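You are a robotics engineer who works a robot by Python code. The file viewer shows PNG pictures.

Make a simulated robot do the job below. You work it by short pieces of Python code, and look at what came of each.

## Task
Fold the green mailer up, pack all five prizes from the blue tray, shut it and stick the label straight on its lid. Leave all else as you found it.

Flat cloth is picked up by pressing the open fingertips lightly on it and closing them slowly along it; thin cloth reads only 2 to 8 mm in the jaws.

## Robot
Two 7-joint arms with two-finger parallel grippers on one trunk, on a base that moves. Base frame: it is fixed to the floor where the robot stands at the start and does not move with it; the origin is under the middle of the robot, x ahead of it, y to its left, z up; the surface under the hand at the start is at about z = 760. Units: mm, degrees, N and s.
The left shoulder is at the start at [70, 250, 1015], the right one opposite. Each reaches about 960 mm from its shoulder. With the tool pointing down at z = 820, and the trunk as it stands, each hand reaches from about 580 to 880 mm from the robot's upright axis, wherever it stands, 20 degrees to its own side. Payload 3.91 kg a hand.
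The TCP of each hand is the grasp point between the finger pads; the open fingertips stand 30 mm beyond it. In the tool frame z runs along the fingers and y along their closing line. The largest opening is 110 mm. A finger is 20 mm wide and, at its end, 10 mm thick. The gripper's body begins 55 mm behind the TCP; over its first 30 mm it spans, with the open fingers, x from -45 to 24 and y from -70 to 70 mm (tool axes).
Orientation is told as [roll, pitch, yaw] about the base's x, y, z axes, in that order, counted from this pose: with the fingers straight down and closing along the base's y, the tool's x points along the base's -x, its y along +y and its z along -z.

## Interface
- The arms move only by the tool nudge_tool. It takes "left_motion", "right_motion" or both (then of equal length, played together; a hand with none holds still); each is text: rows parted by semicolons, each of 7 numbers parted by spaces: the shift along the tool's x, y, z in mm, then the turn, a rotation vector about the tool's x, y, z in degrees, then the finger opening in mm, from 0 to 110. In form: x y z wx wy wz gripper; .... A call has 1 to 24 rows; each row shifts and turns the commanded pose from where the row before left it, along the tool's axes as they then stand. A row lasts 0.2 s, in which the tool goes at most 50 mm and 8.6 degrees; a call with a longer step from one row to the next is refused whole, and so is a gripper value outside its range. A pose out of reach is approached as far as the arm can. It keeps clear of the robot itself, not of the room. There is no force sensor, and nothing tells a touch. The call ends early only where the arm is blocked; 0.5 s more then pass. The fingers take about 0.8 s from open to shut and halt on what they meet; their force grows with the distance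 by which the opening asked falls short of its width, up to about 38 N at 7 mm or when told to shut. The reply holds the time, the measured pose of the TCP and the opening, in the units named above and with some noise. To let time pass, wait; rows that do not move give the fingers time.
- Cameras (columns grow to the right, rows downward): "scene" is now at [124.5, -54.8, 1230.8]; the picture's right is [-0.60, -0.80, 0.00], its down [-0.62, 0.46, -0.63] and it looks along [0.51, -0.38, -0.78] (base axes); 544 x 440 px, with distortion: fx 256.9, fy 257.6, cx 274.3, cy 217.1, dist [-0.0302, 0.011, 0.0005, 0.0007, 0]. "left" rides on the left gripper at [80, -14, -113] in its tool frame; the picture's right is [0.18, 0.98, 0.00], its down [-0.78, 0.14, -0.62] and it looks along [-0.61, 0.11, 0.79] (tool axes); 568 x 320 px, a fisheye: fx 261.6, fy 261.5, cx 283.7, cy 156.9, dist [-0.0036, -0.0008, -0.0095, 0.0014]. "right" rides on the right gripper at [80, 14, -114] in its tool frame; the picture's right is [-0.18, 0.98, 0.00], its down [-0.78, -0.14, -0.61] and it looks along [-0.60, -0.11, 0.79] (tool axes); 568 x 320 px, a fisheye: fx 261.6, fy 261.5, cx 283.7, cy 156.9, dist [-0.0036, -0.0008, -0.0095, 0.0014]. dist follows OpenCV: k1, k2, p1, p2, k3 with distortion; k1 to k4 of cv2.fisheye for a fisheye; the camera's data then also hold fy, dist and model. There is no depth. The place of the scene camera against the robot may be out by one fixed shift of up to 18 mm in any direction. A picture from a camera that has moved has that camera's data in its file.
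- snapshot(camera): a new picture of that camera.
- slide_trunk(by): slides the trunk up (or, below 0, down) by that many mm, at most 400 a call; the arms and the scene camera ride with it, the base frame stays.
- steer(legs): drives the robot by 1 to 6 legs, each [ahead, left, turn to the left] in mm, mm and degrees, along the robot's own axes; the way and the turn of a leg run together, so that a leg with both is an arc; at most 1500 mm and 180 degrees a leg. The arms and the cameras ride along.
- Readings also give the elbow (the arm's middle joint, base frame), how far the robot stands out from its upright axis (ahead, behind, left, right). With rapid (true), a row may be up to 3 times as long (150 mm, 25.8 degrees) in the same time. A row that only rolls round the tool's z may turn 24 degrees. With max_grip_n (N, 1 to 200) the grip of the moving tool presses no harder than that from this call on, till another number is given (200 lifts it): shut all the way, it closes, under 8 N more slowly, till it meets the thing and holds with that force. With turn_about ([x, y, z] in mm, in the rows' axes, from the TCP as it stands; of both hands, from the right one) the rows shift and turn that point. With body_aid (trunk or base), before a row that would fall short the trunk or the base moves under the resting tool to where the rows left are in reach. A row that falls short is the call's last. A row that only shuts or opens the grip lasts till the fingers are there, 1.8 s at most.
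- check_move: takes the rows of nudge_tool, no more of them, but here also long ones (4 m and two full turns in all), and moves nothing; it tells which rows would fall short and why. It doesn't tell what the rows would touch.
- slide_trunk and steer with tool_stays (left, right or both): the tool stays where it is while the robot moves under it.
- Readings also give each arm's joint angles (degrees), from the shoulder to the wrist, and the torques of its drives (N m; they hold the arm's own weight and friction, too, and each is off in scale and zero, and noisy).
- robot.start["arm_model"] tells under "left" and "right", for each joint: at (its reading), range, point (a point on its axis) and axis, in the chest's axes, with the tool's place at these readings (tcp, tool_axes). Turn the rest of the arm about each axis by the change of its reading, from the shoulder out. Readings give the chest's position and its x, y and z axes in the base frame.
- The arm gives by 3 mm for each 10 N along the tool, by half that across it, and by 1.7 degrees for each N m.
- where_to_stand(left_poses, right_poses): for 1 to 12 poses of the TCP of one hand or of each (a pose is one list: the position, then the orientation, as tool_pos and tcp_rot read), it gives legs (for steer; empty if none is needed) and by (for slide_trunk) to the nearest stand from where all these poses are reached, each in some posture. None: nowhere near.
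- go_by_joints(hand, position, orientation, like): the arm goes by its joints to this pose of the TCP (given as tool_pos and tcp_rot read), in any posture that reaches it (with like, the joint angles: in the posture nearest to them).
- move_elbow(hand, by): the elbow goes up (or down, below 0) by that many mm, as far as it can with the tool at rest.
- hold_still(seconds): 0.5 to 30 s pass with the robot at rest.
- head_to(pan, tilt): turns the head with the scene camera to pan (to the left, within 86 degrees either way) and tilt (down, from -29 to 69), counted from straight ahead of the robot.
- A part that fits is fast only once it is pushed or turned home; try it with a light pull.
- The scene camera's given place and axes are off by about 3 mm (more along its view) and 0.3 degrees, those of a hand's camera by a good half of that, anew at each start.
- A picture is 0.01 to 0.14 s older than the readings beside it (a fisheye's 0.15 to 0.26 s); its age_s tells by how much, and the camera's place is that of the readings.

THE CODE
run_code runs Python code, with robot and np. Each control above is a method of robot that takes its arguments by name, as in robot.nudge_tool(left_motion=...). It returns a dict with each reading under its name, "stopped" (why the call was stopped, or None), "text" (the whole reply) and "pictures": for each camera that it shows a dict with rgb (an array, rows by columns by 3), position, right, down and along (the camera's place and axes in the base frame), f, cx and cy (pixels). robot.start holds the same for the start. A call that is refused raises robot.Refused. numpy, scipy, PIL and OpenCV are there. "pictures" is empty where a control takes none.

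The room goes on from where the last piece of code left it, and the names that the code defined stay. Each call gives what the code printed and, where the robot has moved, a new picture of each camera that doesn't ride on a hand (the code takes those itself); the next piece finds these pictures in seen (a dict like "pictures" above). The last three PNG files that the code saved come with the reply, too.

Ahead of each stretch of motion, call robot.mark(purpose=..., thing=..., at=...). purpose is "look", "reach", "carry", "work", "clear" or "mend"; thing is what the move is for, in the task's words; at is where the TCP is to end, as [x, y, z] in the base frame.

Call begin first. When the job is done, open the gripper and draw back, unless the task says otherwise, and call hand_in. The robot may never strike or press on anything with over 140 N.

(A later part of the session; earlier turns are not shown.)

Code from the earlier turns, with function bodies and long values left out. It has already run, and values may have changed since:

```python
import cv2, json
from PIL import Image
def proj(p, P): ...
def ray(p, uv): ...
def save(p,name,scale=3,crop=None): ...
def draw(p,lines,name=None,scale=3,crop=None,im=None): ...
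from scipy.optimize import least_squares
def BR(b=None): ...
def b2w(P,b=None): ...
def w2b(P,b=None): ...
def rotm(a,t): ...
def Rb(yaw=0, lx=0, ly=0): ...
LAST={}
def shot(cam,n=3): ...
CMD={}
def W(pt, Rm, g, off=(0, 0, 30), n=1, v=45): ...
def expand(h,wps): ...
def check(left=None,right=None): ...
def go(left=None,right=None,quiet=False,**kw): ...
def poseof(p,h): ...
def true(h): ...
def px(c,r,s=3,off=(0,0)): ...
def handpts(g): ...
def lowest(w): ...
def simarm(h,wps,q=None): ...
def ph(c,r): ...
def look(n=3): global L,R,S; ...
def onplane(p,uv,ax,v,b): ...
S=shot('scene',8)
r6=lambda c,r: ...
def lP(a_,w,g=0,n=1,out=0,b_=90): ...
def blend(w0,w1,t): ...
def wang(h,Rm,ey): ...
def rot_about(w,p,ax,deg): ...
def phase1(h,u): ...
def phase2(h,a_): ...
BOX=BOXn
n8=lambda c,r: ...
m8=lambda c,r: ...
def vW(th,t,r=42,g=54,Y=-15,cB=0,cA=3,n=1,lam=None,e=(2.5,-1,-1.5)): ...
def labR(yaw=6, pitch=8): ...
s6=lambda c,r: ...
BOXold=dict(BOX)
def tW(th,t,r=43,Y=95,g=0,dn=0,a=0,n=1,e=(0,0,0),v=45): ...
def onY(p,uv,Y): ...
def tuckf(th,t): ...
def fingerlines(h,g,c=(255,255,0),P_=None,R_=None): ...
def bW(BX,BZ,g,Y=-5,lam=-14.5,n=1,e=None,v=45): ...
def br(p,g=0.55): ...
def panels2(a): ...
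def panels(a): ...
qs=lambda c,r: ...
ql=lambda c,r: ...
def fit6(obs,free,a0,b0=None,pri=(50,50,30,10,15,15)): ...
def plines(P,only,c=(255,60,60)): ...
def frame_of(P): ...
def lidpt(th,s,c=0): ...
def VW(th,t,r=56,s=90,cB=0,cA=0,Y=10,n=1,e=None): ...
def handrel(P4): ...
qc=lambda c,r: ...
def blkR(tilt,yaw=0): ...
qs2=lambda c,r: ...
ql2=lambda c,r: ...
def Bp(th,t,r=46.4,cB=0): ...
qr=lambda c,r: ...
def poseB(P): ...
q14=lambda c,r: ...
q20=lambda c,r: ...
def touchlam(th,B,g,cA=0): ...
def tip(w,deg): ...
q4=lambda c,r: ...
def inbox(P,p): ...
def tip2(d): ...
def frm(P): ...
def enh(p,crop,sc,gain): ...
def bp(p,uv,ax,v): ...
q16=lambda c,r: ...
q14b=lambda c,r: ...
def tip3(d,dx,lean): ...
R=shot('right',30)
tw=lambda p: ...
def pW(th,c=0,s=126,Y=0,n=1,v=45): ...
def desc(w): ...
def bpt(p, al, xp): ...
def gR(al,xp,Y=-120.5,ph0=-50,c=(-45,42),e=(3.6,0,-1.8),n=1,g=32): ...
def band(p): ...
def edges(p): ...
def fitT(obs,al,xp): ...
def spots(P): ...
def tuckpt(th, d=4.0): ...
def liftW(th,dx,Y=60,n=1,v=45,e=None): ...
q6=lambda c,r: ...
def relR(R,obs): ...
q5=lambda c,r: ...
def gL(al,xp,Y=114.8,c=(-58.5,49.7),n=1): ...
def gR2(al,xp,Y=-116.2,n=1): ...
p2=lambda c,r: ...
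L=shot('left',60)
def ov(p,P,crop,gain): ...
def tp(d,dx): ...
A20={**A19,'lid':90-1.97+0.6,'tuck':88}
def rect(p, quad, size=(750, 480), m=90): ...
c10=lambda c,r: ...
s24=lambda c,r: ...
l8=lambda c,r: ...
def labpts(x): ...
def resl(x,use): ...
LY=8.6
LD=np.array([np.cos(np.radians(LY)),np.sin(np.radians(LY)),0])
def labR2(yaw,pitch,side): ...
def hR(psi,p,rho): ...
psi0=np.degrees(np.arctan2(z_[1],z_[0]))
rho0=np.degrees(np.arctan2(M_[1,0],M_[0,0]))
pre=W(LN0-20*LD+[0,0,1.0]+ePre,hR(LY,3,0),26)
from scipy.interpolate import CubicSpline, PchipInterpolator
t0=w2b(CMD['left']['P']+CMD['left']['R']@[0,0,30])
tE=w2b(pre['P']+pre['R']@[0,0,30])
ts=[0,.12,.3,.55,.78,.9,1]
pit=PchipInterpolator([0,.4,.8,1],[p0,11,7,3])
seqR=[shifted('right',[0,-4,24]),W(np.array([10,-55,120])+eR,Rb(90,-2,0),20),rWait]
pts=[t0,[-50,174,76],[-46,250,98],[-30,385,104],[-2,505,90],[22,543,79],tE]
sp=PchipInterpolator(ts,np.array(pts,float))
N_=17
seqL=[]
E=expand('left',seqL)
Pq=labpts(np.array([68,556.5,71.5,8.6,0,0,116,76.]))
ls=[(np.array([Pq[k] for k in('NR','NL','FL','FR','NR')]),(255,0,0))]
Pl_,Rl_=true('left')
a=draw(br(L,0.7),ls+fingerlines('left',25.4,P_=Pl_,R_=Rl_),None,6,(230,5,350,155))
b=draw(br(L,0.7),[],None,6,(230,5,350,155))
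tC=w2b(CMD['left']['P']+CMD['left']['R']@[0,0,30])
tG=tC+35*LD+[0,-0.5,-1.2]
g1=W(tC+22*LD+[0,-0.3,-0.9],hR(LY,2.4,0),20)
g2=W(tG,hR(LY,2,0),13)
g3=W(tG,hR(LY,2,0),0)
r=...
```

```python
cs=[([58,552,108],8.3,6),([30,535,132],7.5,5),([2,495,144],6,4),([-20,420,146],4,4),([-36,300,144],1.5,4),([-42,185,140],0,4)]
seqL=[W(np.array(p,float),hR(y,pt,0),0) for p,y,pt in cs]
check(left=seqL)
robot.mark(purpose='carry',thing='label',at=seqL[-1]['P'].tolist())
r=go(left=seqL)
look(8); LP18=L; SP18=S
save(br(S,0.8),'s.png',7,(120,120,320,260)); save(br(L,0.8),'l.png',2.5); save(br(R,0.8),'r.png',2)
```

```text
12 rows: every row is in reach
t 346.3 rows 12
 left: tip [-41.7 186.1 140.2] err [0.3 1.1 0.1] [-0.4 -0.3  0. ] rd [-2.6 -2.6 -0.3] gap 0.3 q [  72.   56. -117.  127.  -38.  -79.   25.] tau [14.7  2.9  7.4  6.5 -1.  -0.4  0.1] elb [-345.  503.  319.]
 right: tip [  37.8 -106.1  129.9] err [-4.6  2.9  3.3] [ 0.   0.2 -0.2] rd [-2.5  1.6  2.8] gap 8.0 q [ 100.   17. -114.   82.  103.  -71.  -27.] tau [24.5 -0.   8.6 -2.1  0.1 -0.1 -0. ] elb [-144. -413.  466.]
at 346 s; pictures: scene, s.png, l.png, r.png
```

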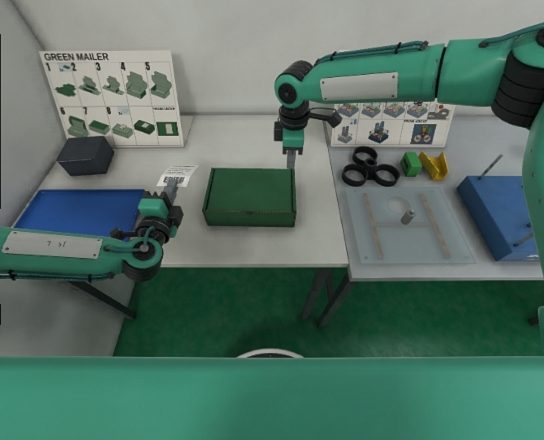

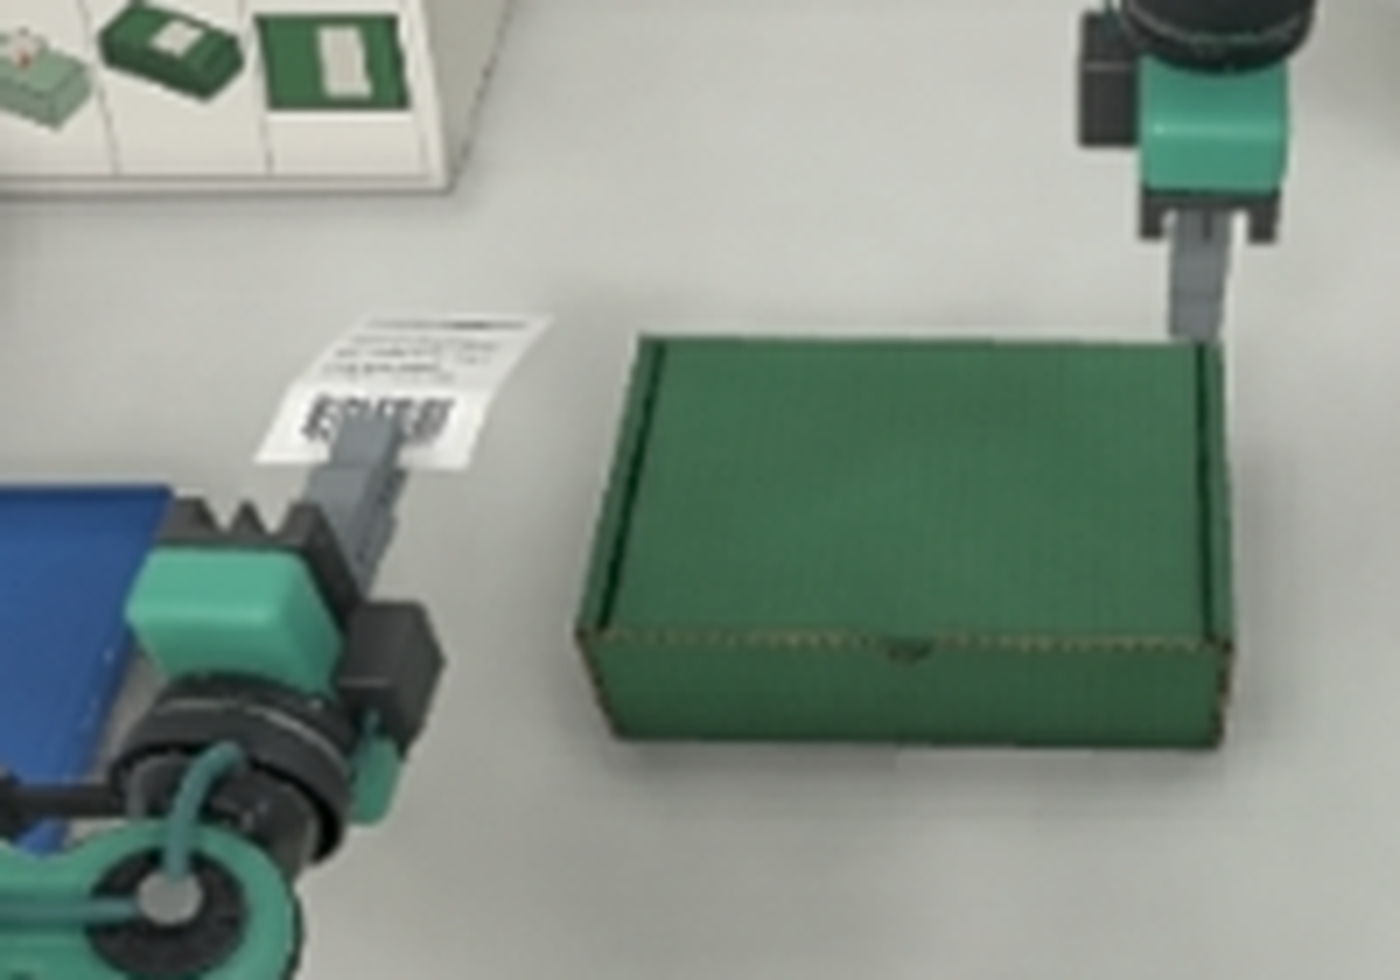

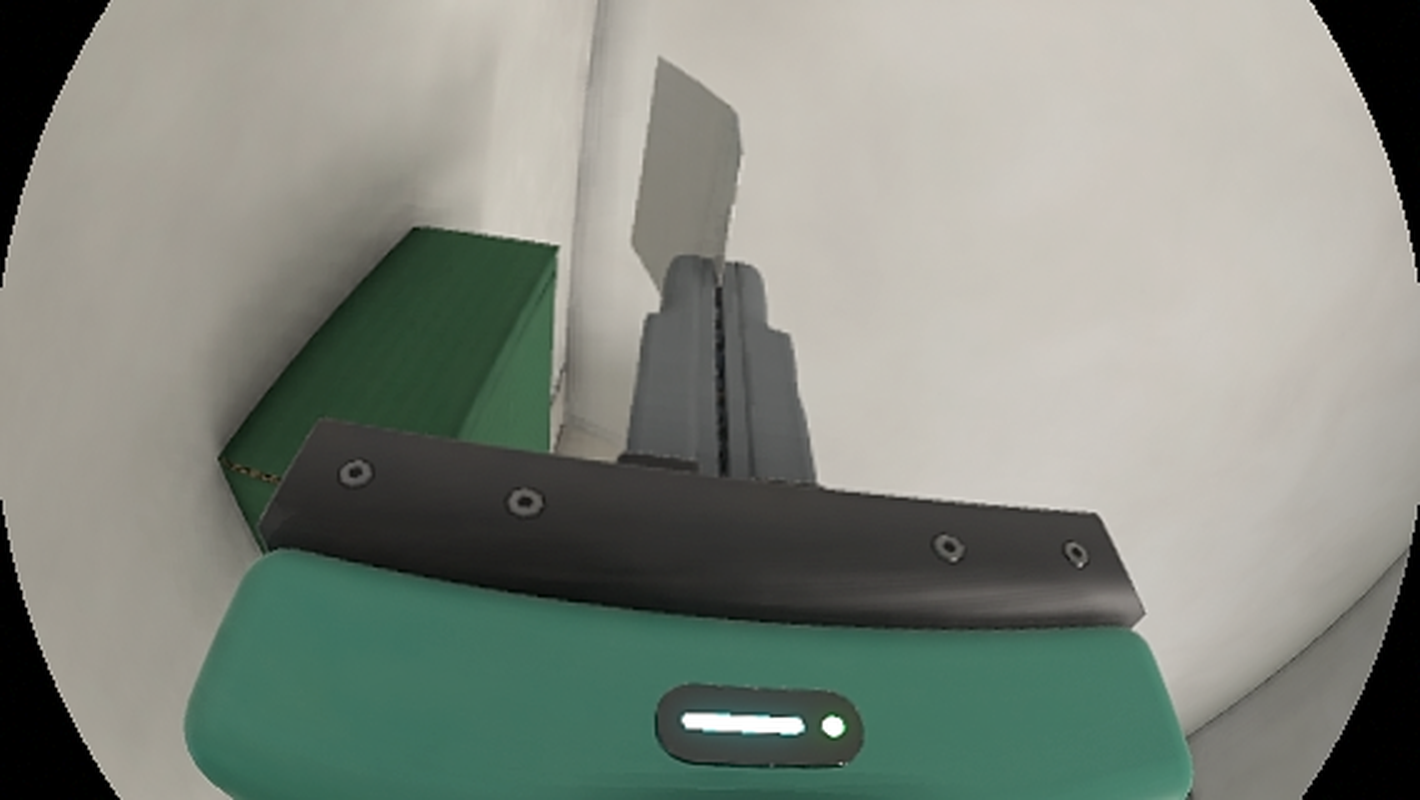

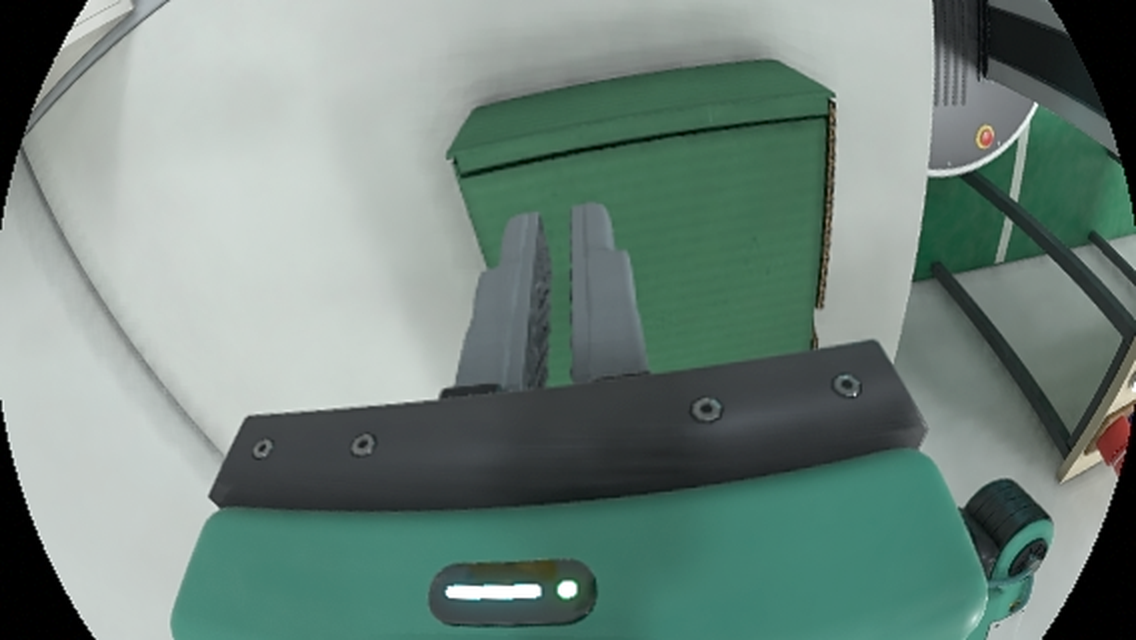

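```python
Sx=shot('scene',30); Lx=shot('left',20)
a=Image.fromarray(enh(Sx,(150,158,205,195),20,1.25)); b=Image.fromarray(enh(Lx,(240,15,310,125),7,1.4)); im=Image.new('RGB',(1100+490,770)); im.paste(a,(0,0)); im.paste(b,(1100,0)); im.save('a.png')
```

```text
at 346 s; pictures: a.png
```

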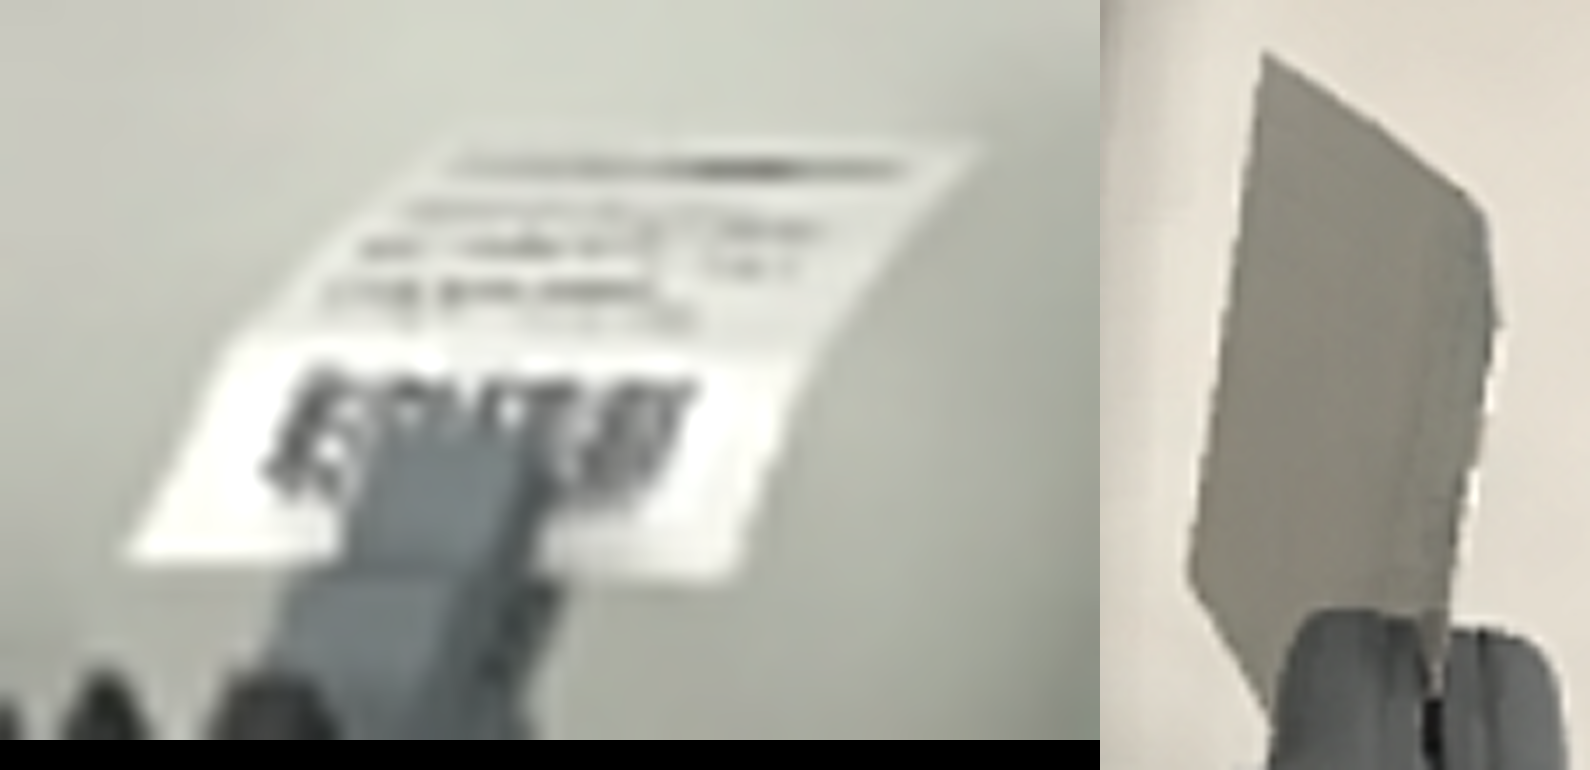

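```python
s20=lambda c,r: px(c,r,20,(150,158)); l7=lambda c,r: px(c-1100,r,7,(240,15))
Pl_,Rl_=poseof(Lx,'left')
def labhand(x,Ln=116,Wd=76):
    x0,z0,yw,a1,a2,s1,s2=x[:7]
    pts=[np.array([0,0.])]; ang=[0,a1,a1+a2]
    for l,a in zip((s1,s2-s1,Ln-s2),ang): pts.append(pts[-1]+l*np.array([-np.sin(np.radians(a)),np.cos(np.radians(a))]))
    Ry=rotm([0,1,0],np.radians(yw))
    return {(i,sd):np.array([x0,0,z0])+Ry@np.array([sd*Wd/2,p[0],p[1]]) for i,p in enumerate(pts) for sd in(1,-1)}
oS=[((0,1),s20(118,562)),((0,-1),s20(737,581)),((3,1),s20(443,133)),((3,-1),s20(988,143))]
oL=[((0,1),l7(1503,323)),((3,1),l7(1264,48)),((3,-1),l7(1188,578)),((1,1),l7(1484,213)),((2,1),l7(1462,188))]
def resH(x):
    H=labhand(x); o=[]
    for k,uv in oS: o+=list(proj(Sx,[Pl_+Rl_@H[k]+x[7:10]])[0]-uv)
    for k,uv in oL: o+=list(proj(Lx,[Pl_+Rl_@H[k]])[0]-uv)
    return np.r_[o,x[7:10]/3]
s=least_squares(resH,[0,12,0,10,15,38,48,0,0,0]); print(s.x.round(1),s.fun.round(1)); XH=s.x
H=labhand(XH); print({k:v.round(1).tolist() for k,v in H.items()})
print({k:w2b(Pl_+Rl_@v).round(1).tolist() for k,v in H.items()})
# box pose from the scene picture alone
s7=lambda c,r: px(c,r,7,(120,120))
obs=[(SP18,'base',3,s7(614,740)),(SP18,'base',0,s7(1223,749)),(SP18,'oL',3,s7(578,631)),(SP18,'oR',3,s7(1235,645)),(SP18,'oR',2,s7(1224,341)),(SP18,'oL',2,s7(641,333))]
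_,P30=fit6(obs,[],A20,pri=(20,20,0.3,3,0.1,0.1))
print(w2b(Sx['position']))
```

```text
[ 2.4 14.3 -0.4 12.7  6.7 36.4 45.5 -1.7 -1.2 -1.7] [ 0.3 -0.3 -0.7 -0.2  0.5 -0.2 -0.4  0.1  0.8  0.3  0.1  0.6 -0.2 -0.5  0.4 -0.1  0.  -0.  -0.6 -0.4 -0.6]
{(0, 1): [40.4, 0.0, 14.6], (0, -1): [-35.6, 0.0, 14.1], (1, 1): [40.1, 0.0, 51.0], (1, -1): [-35.9, 0.0, 50.4], (2, 1): [40.1, -2.0, 59.8], (2, -1): [-35.9, -2.0, 59.3], (3, 1): [39.6, -25.3, 126.4], (3, -1): [-36.4, -25.3, 125.9]}
{(0, 1): [-57.1, 226.4, 141.0], (0, -1): [-57.6, 150.5, 141.5], (1, 1): [-20.8, 226.2, 138.6], (1, -1): [-21.3, 150.2, 139.1], (2, 1): [-12.1, 226.1, 136.0], (2, -1): [-12.6, 150.1, 136.5], (3, 1): [52.8, 225.5, 108.4], (3, -1): [52.3, 149.5, 108.9]}
{'dx': 1.7, 'dy': -3.0, 'dz': 0.0, 'yaw': 1.5, 'pitch': 0.0, 'roll': 0.0} res [ 0.6 -0.3 -0.6 -0.  -0.2  0.4  0.   0.1 -0.2  0.1  0.3 -0.1]
[-474.07  -83.75  617.89]
at 346 s; pictures: none, as the robot has not moved
```

```python
Rx=shot('right',10)
oR_=[(Rx,'oR',2,p2(445,155)),(Rx,'oR',3,p2(835,94)),(Rx,'oR',0,p2(773,59)),(Rx,'oR',1,p2(473,107))]
_,P31=fit6(oR_,[],A20,pri=(20,20,2,3,0.1,0.1))
for nm,uvs,Z in(('front top edge',[p2(833,104),p2(821,303)],72),('right gap',[p2(463,176),p2(826,116)],74),('back edge',[p2(457,178),p2(484,262)],73)):
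    a_,b_=[onplane(Rx,u,2,Z,BOX) for u in uvs]; d=b_-a_; print(nm,a_.round(1),b_.round(1),((np.degrees(np.arctan2(d[1],d[0]))+45)%90-45).round(2))
# edges in the scene picture, to sub-pixel
def edgefit(p,A,B,Z,w=4,n=30,sgn=0):
    g=cv2.GaussianBlur(np.asarray(p['rgb']).astype(np.float32)[...,0],(0,0),0.6); out=[]
    a_,b_=proj(p,[b2w(np.r_[A,Z]),b2w(np.r_[B,Z])]); nn=np.array([-(b_-a_)[1],(b_-a_)[0]]); nn/=np.linalg.norm(nn)
    for t in np.linspace(0,1,n):
        c=proj(p,[b2w(np.r_[np.array(A)*(1-t)+np.array(B)*t,Z])])[0]; ss=np.arange(-w,w+.01,.1); xy=(c+ss[:,None]*nn).astype(np.float32)
        v=cv2.remap(g,xy[None,:,0],xy[None,:,1],cv2.INTER_CUBIC)[0]; d=np.gradient(v); d=np.abs(d) if sgn==0 else np.clip(d*sgn,0,None); d=np.clip(d-0.5*d.max(),0,None)
        out.append(onplane(p,c+nn*(ss@d/d.sum()),2,Z,BOX))
    out=np.array(out); m=out.mean(0); u=np.linalg.svd(out-m)[2][0]
    return m.round(1),round(float((np.degrees(np.arctan2(u[1],u[0]))+45)%90-45),2),round(float(np.std((out-m)@[-u[1],u[0],0])),2)
print('back',edgefit(Sx,(78,-95),(78,105),73)); print('front foot',edgefit(Sx,(-79,-110),(-79,110),-1)); print('left top',edgefit(Sx,(-65,122),(70,122),74)); print('right top',edgefit(Sx,(-65,-127),(60,-127),74))
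```

```text
{'dx': 0.4, 'dy': 0.7, 'dz': 2.3, 'yaw': 1.2, 'pitch': -0.0, 'roll': -0.0} res [-0.  -0.5 -0.7 -0.3  0.   0.5  0.8  0.4]
front top edge [ -78.4 -119.1   72. ] [-80.4 -13.9  72. ] 1.12
right gap [  78.7 -110.    74. ] [ -74.1 -114.6   74. ] 1.74
back edge [  81.8 -109.3   73. ] [ 81.4 -67.   73. ] 0.5
back (array([80.3,  5. , 73. ]), 1.54, 0.39)
front foot (array([-77.9,  -0.1,  -1. ]), 1.51, 0.42)
left top (array([  2.5, 121.6,  74. ]), 1.5, 0.34)
right top (array([  -2.5, -126.8,   74. ]), 1.69, 0.44)
at 346 s; pictures: none, as the robot has not moved
```

```python
BOX['o']=b2w([1.2,-2.2,0]); BOX['yaw']=BOX['yaw']+1.48; print(BOX)
YT=-19.0; eLab=np.array([1.2,0.3,1.0])
def lw_(X,Z,p,g=0,n=1,v=45,Y=None,yaw=0.4): return W(np.array([X,YT-2.4 if Y is None else Y,Z])+eLab,hR(yaw,p,0),g,n=n,v=v)
seqL=[lw_(-39,137,4,Y=95),lw_(-37.5,128,4,Y=15),lw_(-36.8,116,4,n=2)]
eR=np.array([4.3,-3.5,-2.0])
for yw in(180,0):
    rh=W(np.array([38,YT,122])+eR,Rb(yw,0,0),36); print(yw,simarm('right',[rh])[-1], (BR().T@rh['R'])[:,0])
rh=W(np.array([38,YT,124])+eR,Rb(180,0,0),36)
for o in simarm('left',seqL+[lw_(-41,89,12)]): print(o)
check(left=seqL+[lw_(-41,89,12)],right=[rh,W(np.array([38,YT,68])+eR,Rb(180,0,0),36)])
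print(len(expand('left',seqL)),len(expand('right',[rh])))
```

```text
{'o': array([ 423.02, -374.29,  762.84]), 'yaw': np.float64(-5.217250146954619)}
180 (11, array([  95.,    7., -108.,   71.,  100.,  -75., -117.]), np.float64(0.0), array([-140., -333.,  430.]), 120) [ 1. -0.  0.]
0 (10, array([ 100.,    5., -117.,   71.,  109.,  -69.,   61.]), np.float64(0.0), array([-143., -318.,  466.]), 120) [-1. -0.  0.]
(0, array([  71.,   51., -115.,  127.,  -34.,  -83.,   22.]), np.float64(0.0), array([-304.,  495.,  307.]), 83)
(1, array([  70.,   46., -113.,  126.,  -33.,  -87.,   20.]), np.float64(0.0), array([-282.,  470.,  292.]), 83)
(2, array([  67.,   41., -110.,  125.,  -31.,  -91.,   17.]), np.float64(0.0), array([-265.,  445.,  273.]), 82)
(3, array([  64.,   35., -107.,  122.,  -31.,  -93.,   14.]), np.float64(0.0), array([-251.,  411.,  246.]), 78)
(4, array([  60.,   30., -102.,  119.,  -32.,  -94.,   10.]), np.float64(0.0), array([-245.,  377.,  217.]), 73)
(5, array([ 56.,  27., -99., 117., -34., -93.,   7.]), np.float64(0.0), array([-250.,  362.,  195.]), 67)
(6, array([ 53.,  25., -96., 114., -36., -92.,   5.]), np.float64(0.0), array([-256.,  345.,  175.]), 61)
(7, array([ 50.,  25., -93., 115., -29., -91.,   2.]), np.float64(0.0), array([-266.,  347.,  163.]), 47)
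14 rows: every row is in reach
7 12
at 346 s; pictures: scene
```

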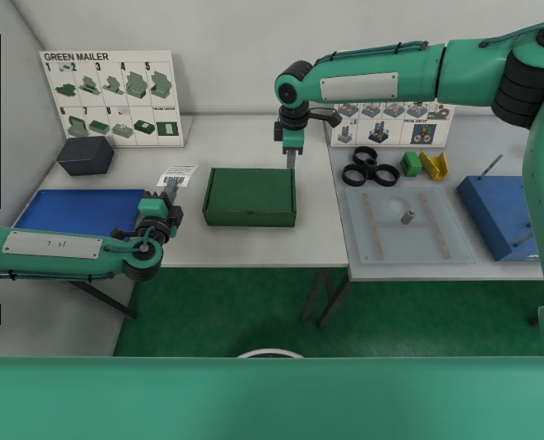

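```python
seqL=[lw_(-40,138,4,Y=150),lw_(-39,135,4,Y=112),lw_(-38.5,132,4,Y=72),lw_(-38,129,4,Y=36),lw_(-37.5,125,4,Y=6),lw_(-37,121,4,Y=-13),lw_(-36.8,117,4,Y=-20.4),lw_(-36.8,115,4)]
robot.mark(purpose='carry',thing='label',at=seqL[-1]['P'].tolist())
r=go(left=seqL,right=[rh])
look(12); LP19=L; SP19=S; RP19=R
save(br(S,0.85),'s.png',8,(180,130,330,250)); save(br(L,0.8),'l.png',2.5); save(br(R,0.8),'r.png',2.5)
```

```text
t 350.1 rows 12
 left: tip [-38.  -21.1 118. ] err [-2.5 -0.1  1.6] [-0.5 -0.6  0.2] rd [-3.1  0.6 -0.4] gap 0.3 q [  64.   22. -110.  115.  -30. -100.   15.] tau [17.6 -0.6  8.2  6.4 -1.  -0.2 -0.1] elb [-218.  329.  228.]
 right: tip [ 33.6 -20.5 123.1] err [-8.4  1.9  1.1] [0.1 0.5 0.2] rd [-5.5  1.8  0.7] gap 36.0 q [  95.    7. -107.   72.  100.  -76. -116.] tau [25.2  0.   8.3 -1.2 -0.   0.   0. ] elb [-142. -335.  428.]
at 350 s; pictures: scene, s.png, l.png, r.png
```

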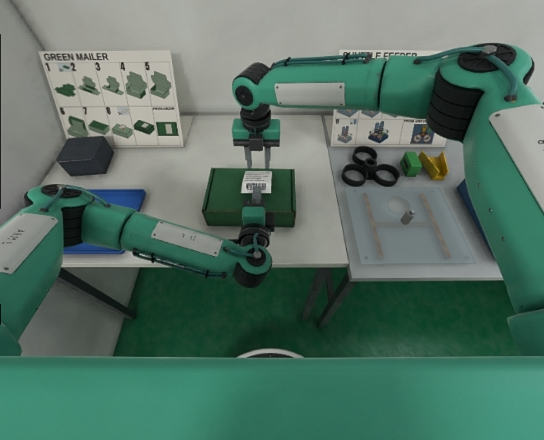

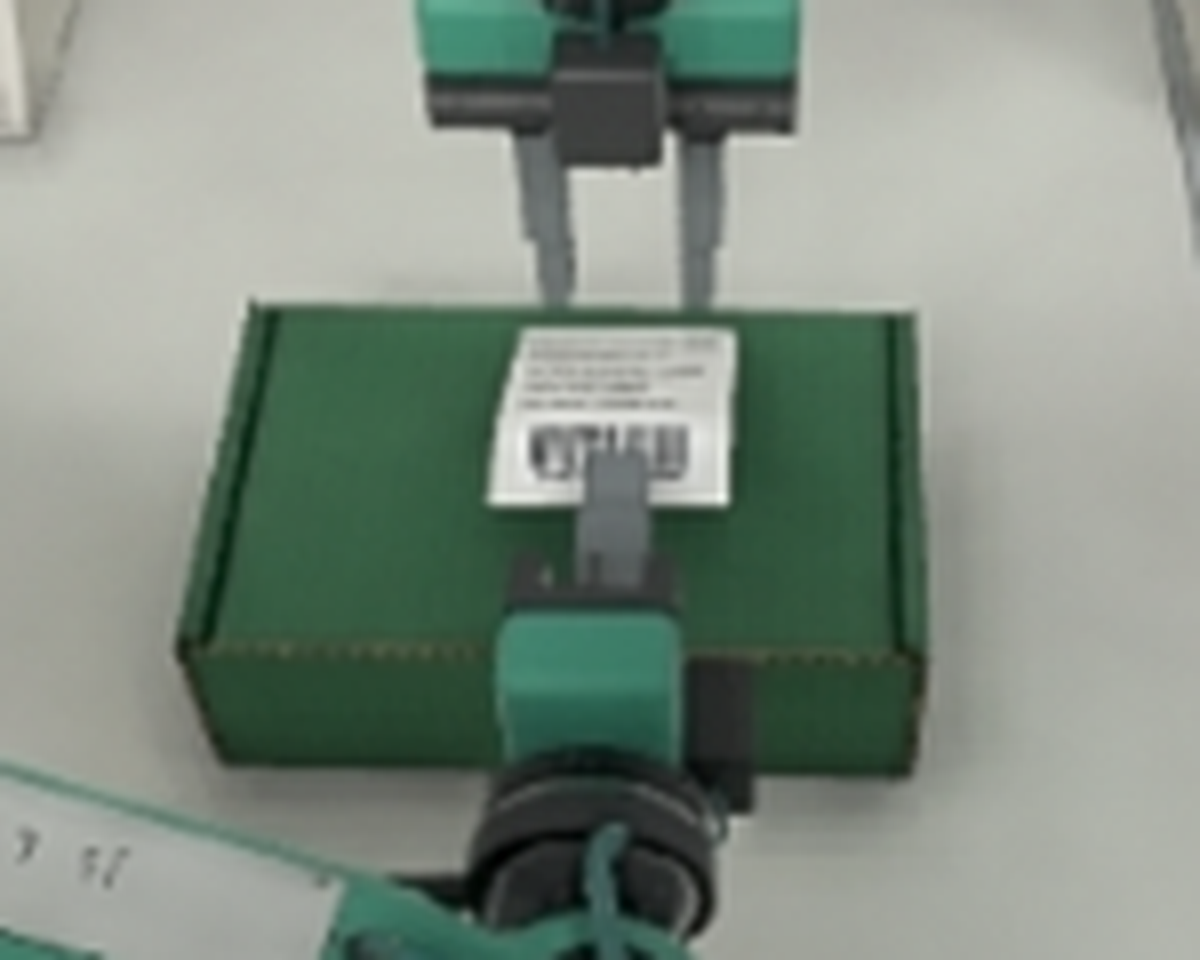

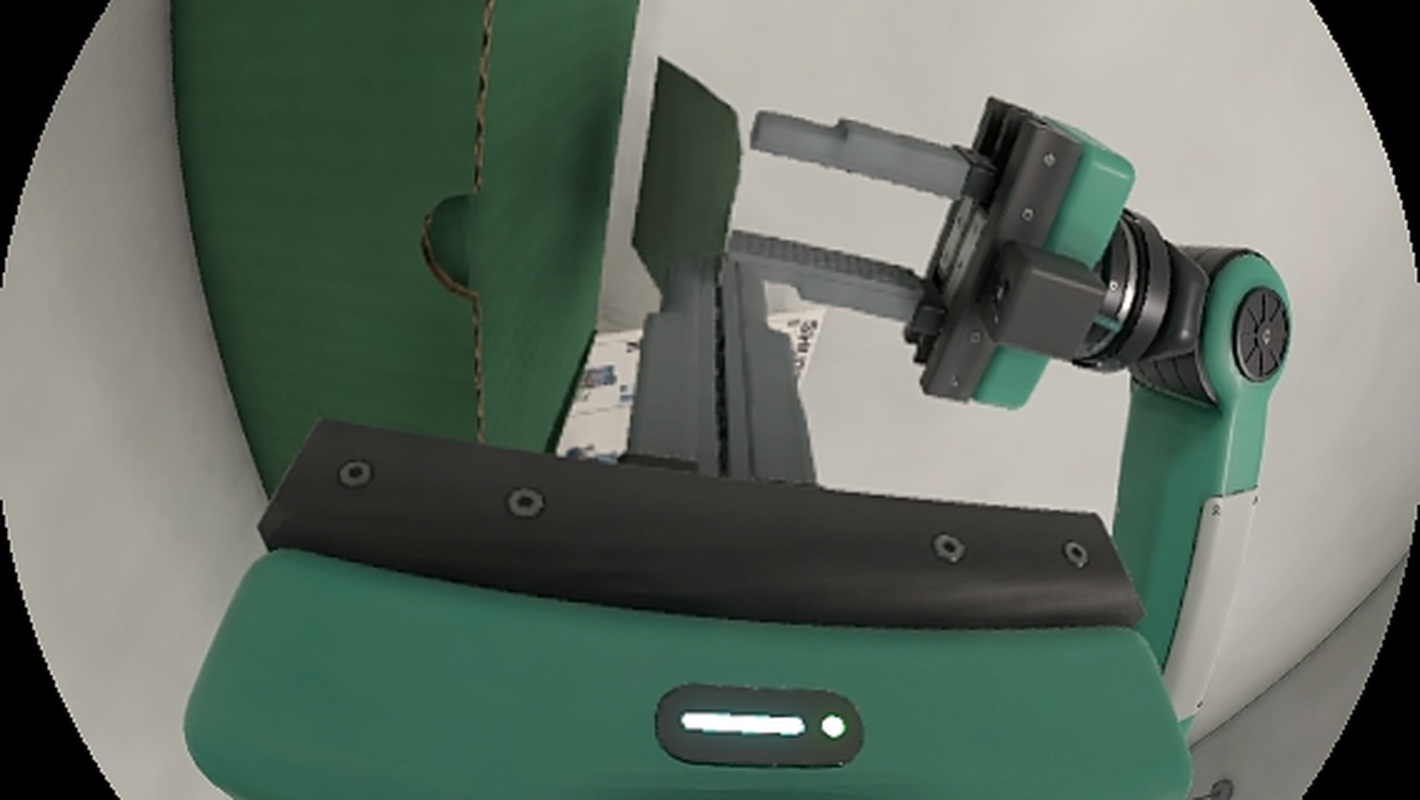

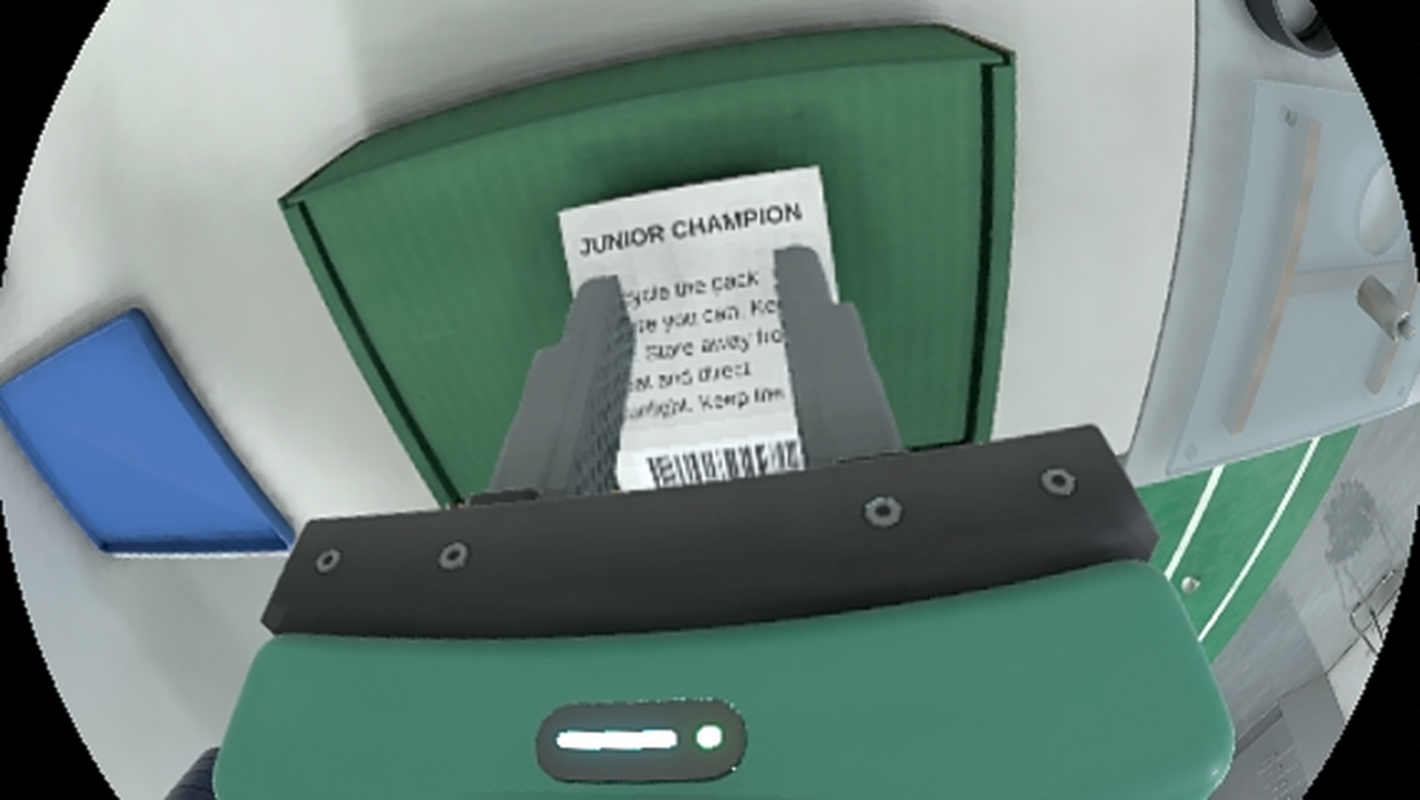

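```python
s8=lambda c,r: px(c,r,8,(180,130))
_,Pr=fit6([(R,'oL',2,ph(277,201)),(R,'oR',2,ph(1015,52)),(R,'oR',(2,3),ph(992,435)),(R,'oL',(2,3),ph(442,500)),(R,'oR',1,ph(942,23)),(R,'oL',1,ph(363,139))],[],A20,pri=(20,20,3,3,0.2,0.2))
_,Ps=fit6([(S,'base',3,s8(223,766)),(S,'base',0,s8(913,775)),(S,'oL',3,s8(176,647)),(S,'oR',3,s8(929,659)),(S,'oR',2,s8(916,313)),(S,'oL',2,s8(251,301))],[],A20,pri=(20,20,0.3,3,0.1,0.1))
def rayB(p,P,uv):
    o,M=frm(P); return (np.asarray(p['position'])-o)@M, ray(p,uv)[0]@M
def triB(rs):
    A=np.zeros((3,3)); b=np.zeros(3)
    for o,d in rs: Mm=np.eye(3)-np.outer(d,d); A+=Mm; b+=Mm@o
    X=np.linalg.solve(A,b); return X,[round(float(np.linalg.norm((np.eye(3)-np.outer(d,d))@(X-o))),1) for o,d in rs]
FLp,e1=triB([rayB(R,Pr,ph(558,212)),rayB(S,Ps,s8(523,326))]); FRp,e2=triB([rayB(R,Pr,ph(818,166)),rayB(S,Ps,s8(738,329))])
print(FLp.round(1),e1,FRp.round(1),e2,np.linalg.norm(FLp-FRp))
def atZ(r_,Z): o,d=r_; return o+d*(Z-o[2])/d[2]
Zf=(FLp[2]+FRp[2])/2
for nm,a_,b_ in(('R far',atZ(rayB(R,Pr,ph(558,212)),Zf),atZ(rayB(R,Pr,ph(818,166)),Zf)),('S far',atZ(rayB(S,Ps,s8(523,326)),Zf),atZ(rayB(S,Ps,s8(738,329)),Zf)),('S near',atZ(rayB(S,Ps,s8(485,505)),118),atZ(rayB(S,Ps,s8(730,507)),118))):
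    d=a_-b_; print(nm,((a_+b_)/2).round(1),'yaw',np.degrees(np.arctan2(-d[0],d[1])).round(2),'w',np.linalg.norm(d).round(1))
Pl_,Rl_=poseof(L,'left'); print({k:w2b(Pl_+Rl_@v).round(1).tolist() for k,v in H.items() if k[0] in(0,3)})
P_,R_=poseof(R,'right'); print('right tips',[inbox(Pr,P_+R_@[0,y,30]) for y in(-23,23)])
_,Pl=fit6([(L,'front',(1,2),ph(489,10)),(L,'front',(1,2),ph(479,180)),(L,'front',(1,2),ph(482,435)),(L,'back',(1,2),ph(638,10)),(L,'back',(1,2),ph(599,310)),(L,'front',(0,3),ph(171,20)),(L,'front',(0,3),ph(188,300)),(L,'front',(0,3),ph(255,470))],[],A20,pri=(20,1,20,3,0.3,1))
print('left tip',inbox(Pl,Pl_+Rl_@[0,0,30]),[inbox(Pl,Pl_+Rl_@H[(3,sd)]) for sd in(1,-1)])
```

```text
{'dx': -4.4, 'dy': 1.6, 'dz': 1.9, 'yaw': 0.2, 'pitch': -0.1, 'roll': 0.0} res [ 0.4  0.4  0.3  0.1  0.3 -1.4 -1.3 -0.5  1.5 -0.8]
{'dx': 0.1, 'dy': -0.8, 'dz': 0.0, 'yaw': 0.1, 'pitch': 0.0, 'roll': 0.0} res [ 0.2 -0.  -0.2  0.3 -0.   0.   0.1  0.  -0.1 -0.3  0.1  0. ]
[53.8 18.4 88. ] [0.6, 0.6] [ 54.2 -58.   87.8] [0.4, 0.4] 76.35863133271656
R far [ 54.  -19.9  87.9] yaw 0.33 w 75.3
S far [ 54.1 -19.7  87.9] yaw 0.08 w 77.4
S near [-54.9 -19.2 118. ] yaw 0.54 w 77.7
{(0, 1): [-53.9, 19.2, 118.5], (0, -1): [-53.6, -56.8, 119.2], (3, 1): [56.3, 19.3, 86.7], (3, -1): [56.6, -56.7, 87.4]}
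right tips [array([ 38.1,   0.8, 121.2]), array([ 38.1, -45.2, 121.1])]
{'dx': -6.5, 'dy': -0.0, 'dz': 3.4, 'yaw': -0.9, 'pitch': 0.6, 'roll': -0.5} res [-0.1  0.6  0.8 -1.4 -0.5  1.6 -4.3  2.3]
left tip [-32.4 -22.4 114.1] [array([61.6, 19.6, 84.1]), array([ 63.1, -56.4,  84.2])]
at 350 s; pictures: none, as the robot has not moved
```

```python
eLab=np.array([3.6,0.9,-1.5])
seqL=[lw_(-36.6,109,4,yaw=0.15),lw_(-36.5,103,4,yaw=0.1),lw_(-39.8,96.5,8,yaw=0.1),lw_(-41.4,90,12,yaw=0.1),lw_(-41.5,89.5,12,yaw=0.1)]
def rd(X,Z,n=1,Y=YT): return W(np.array([X+4.2,Y-0.3,Z]),Rb(180,0,0),36,n=n)
seqR=[rd(38,114),rd(38,106),rd(38,98),rd(38,90),rd(38,82),rd(38,75),rd(38,69.5),rd(38,69.3)]
robot.mark(purpose='carry',thing='label',at=seqL[-1]['P'].tolist())
r=go(left=seqL,right=seqR)
look(8); LP20=L; SP20=S; RP20=R
save(br(S,0.85),'s.png',8,(180,130,330,250)); save(br(L,0.7),'l.png',2.5); save(br(R,0.8),'r.png',2.5)
```

```text
t 351.8 rows 8
 left: tip [-40.4 -18.9  89.6] err [-2.6  1.6  1.4] [-0.2 -0.4  0. ] rd [-4.   1.8  0.9] gap 0.3 q [  63.   23. -108.  115.  -23.  -96.   15.] tau [17.8 -1.7  7.7  6.6 -0.9 -0.3 -0. ] elb [-221.  335.  227.]
 right: tip [ 34.5 -17.5  73.6] err [-7.5  1.8  4.3] [0.  0.4 0.1] rd [-5.1  1.6  3.4] gap 36.2 q [  91.    6. -110.   70.   98.  -72. -116.] tau [21.3 -1.1  6.  -1.  -0.   0.3  0. ] elb [-140. -328.  403.]
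at 352 s; pictures: scene, s.png, l.png, r.png
```

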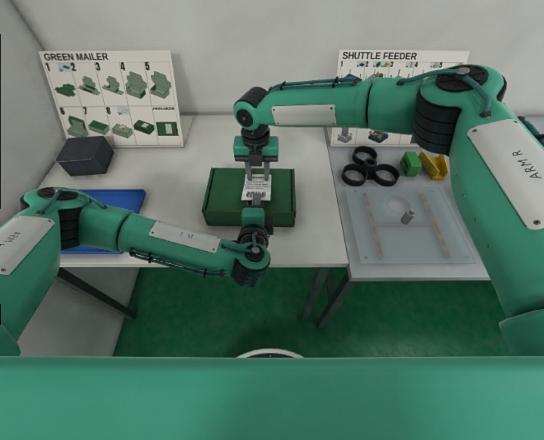

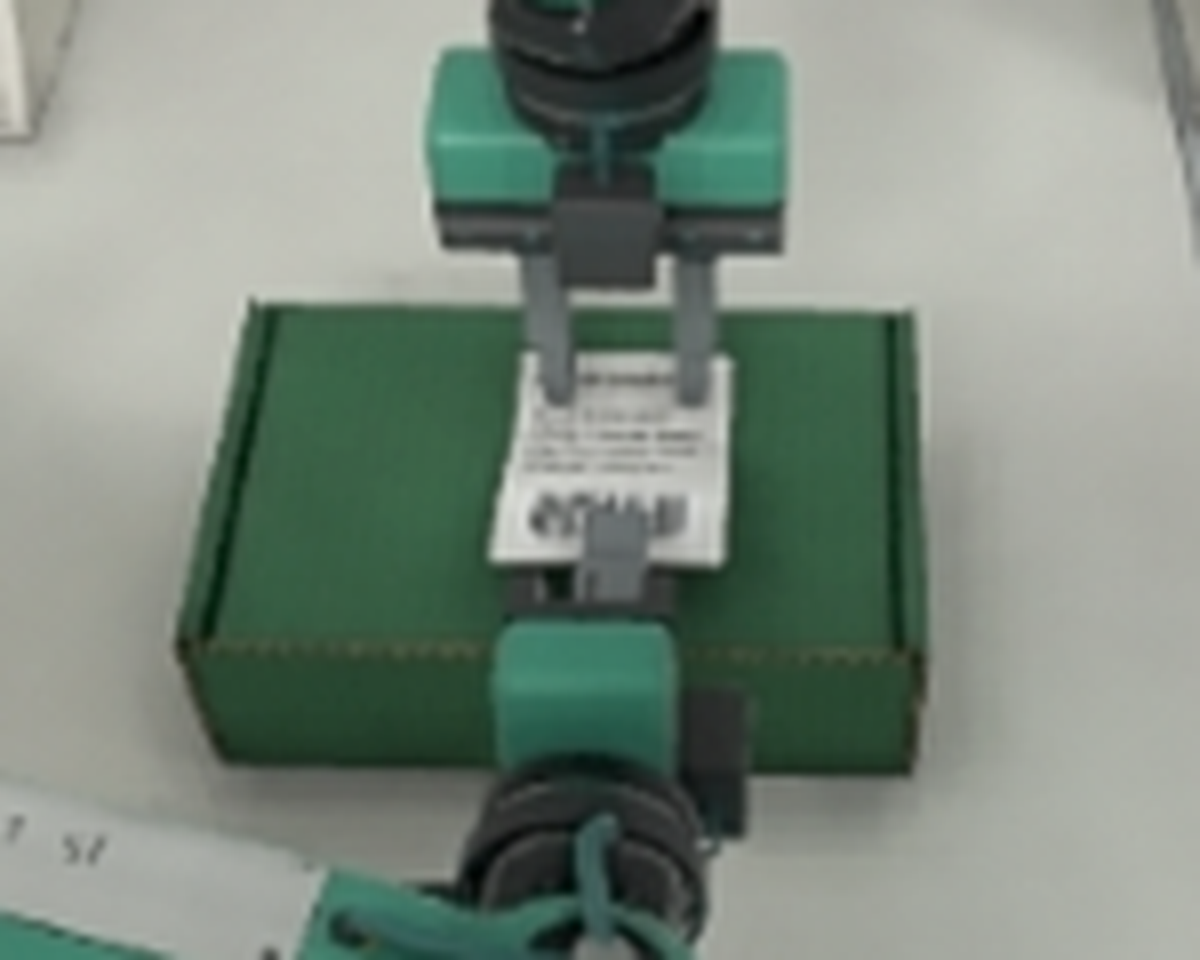

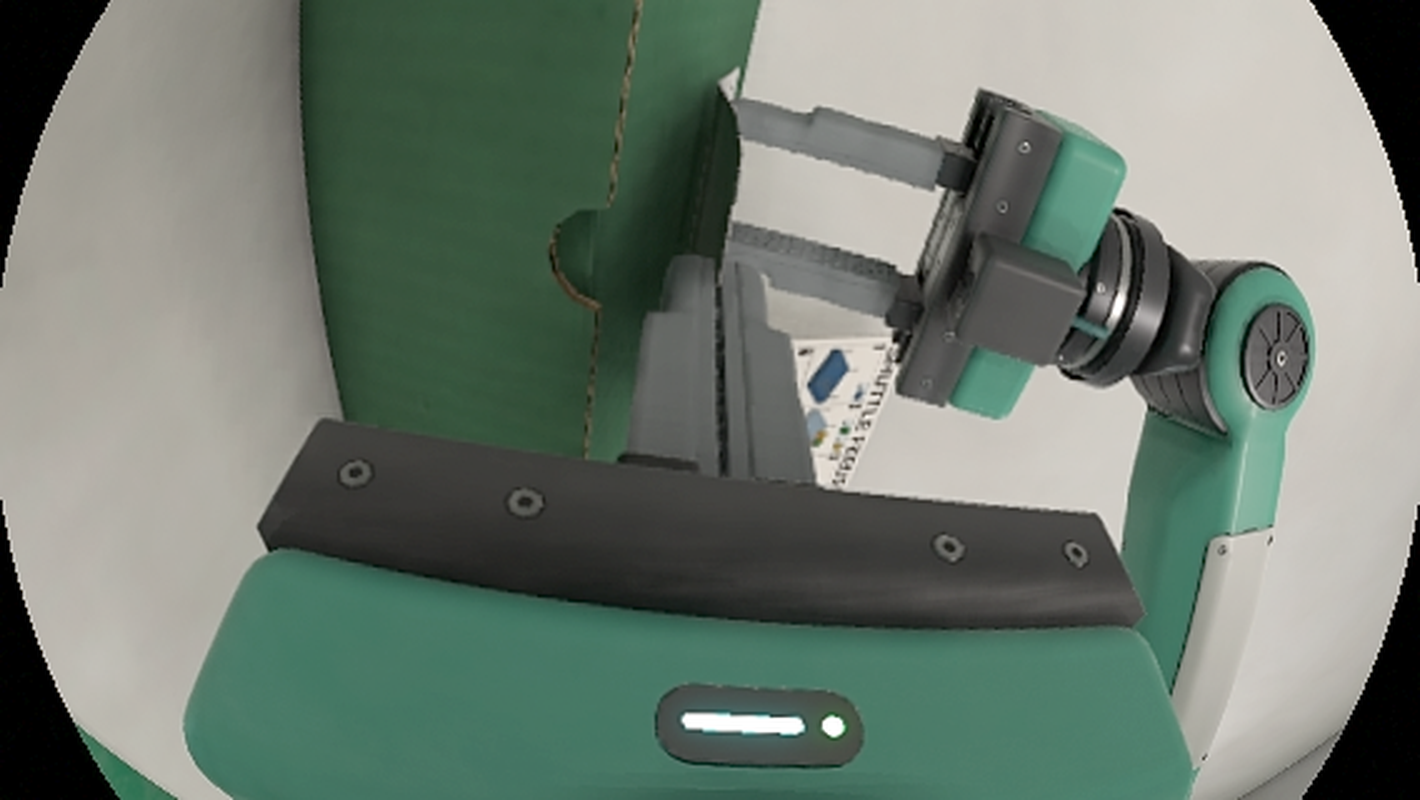

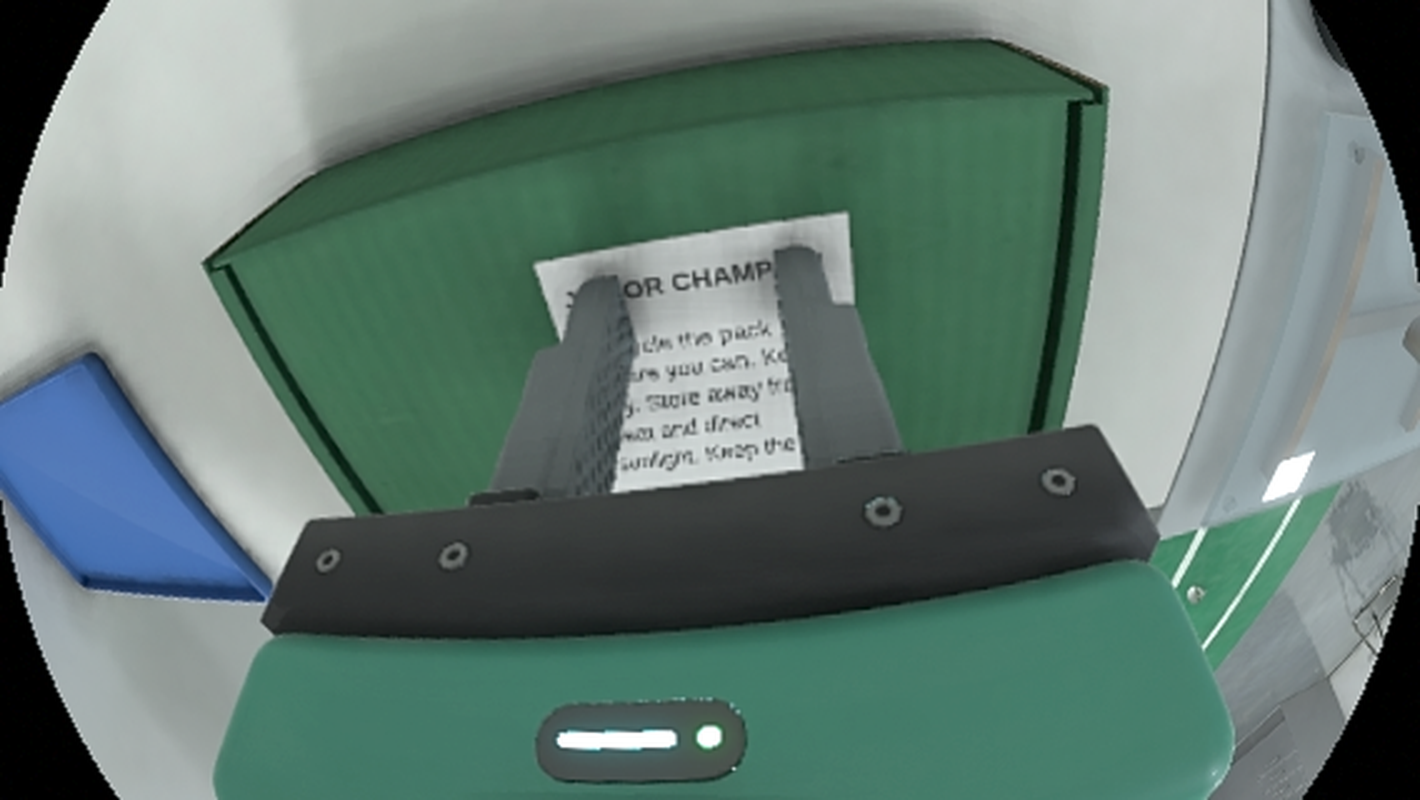

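```python
_,Pr=fit6([(R,'oL',2,ph(202,263)),(R,'oR',2,ph(1108,88)),(R,'oR',(2,3),ph(1066,420)),(R,'oL',(2,3),ph(355,508)),(R,'oR',1,ph(994,39)),(R,'oL',1,ph(318,172))],[],A20,pri=(20,20,3,3,0.2,0.2))
a_,b_=atZ(rayB(R,Pr,ph(534,263)),73),atZ(rayB(R,Pr,ph(849,212)),73); d=a_-b_; yw=np.degrees(np.arctan2(-d[0],d[1])); cen=(a_+b_)/2
print('far edge',cen.round(1),'yaw',yw.round(2),'w',np.linalg.norm(d).round(1))
if abs(yw)<1.5 and abs(cen[1]-YT)<5 and abs(cen[0]-57)<5:
    seqL=[lw_(-41.5,89.5,12,g=7,yaw=0.1),lw_(-55,91,12,g=7,yaw=0.1),lw_(-78,96,12,g=8,yaw=0.1),lw_(-104,110,12,g=16,yaw=0,Y=-8),lw_(-116,130,12,g=30,yaw=-4,Y=70),lw_(-116,145,12,g=45,yaw=-10,Y=190)]
    check(left=seqL)
    robot.mark(purpose='clear',thing='label',at=seqL[-1]['P'].tolist())
    r=go(left=seqL[:3],max_grip_n=200)
    look(8); LP21=L; SP21=S; RP21=R
    save(br(S,0.85),'s.png',8,(180,130,330,250)); save(br(L,0.7),'l.png',2.5); save(br(R,0.8),'r.png',2)
```

```text
{'dx': -2.7, 'dy': 1.2, 'dz': 1.3, 'yaw': -0.0, 'pitch': -0.0, 'roll': -0.0} res [ 0.8 -0.   0.3  0.  -0.2 -0.7 -0.3 -0.3 -0.1 -0.1]
far edge [ 53.2 -18.1  73. ] yaw -0.1 w 76.6
9 rows: every row is in reach
t 353.3 rows 3
 left: tip [-76.  -19.2  96.1] err [-1.6  1.3  1.4] [-0.2 -0.4 -0. ] rd [-5.3 -0.2  2.2] gap 8.5 q [  62.   23. -110.  120.  -24. -102.   14.] tau [17.7 -1.2  8.1  6.4 -0.8 -0.4 -0. ] elb [-224.  333.  218.]
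 right: tip [ 34.  -17.1  73.2] err [-8.1  2.2  3.9] [-0.   0.2  0.1] rd [-5.1  1.7  3.3] gap 36.2 q [  91.    6. -110.   70.   98.  -72. -116.] tau [21.4 -0.7  5.8 -1.   0.   0.3 -0. ] elb [-142. -327.  403.]
at 353 s; pictures: scene, s.png, l.png, r.png
```

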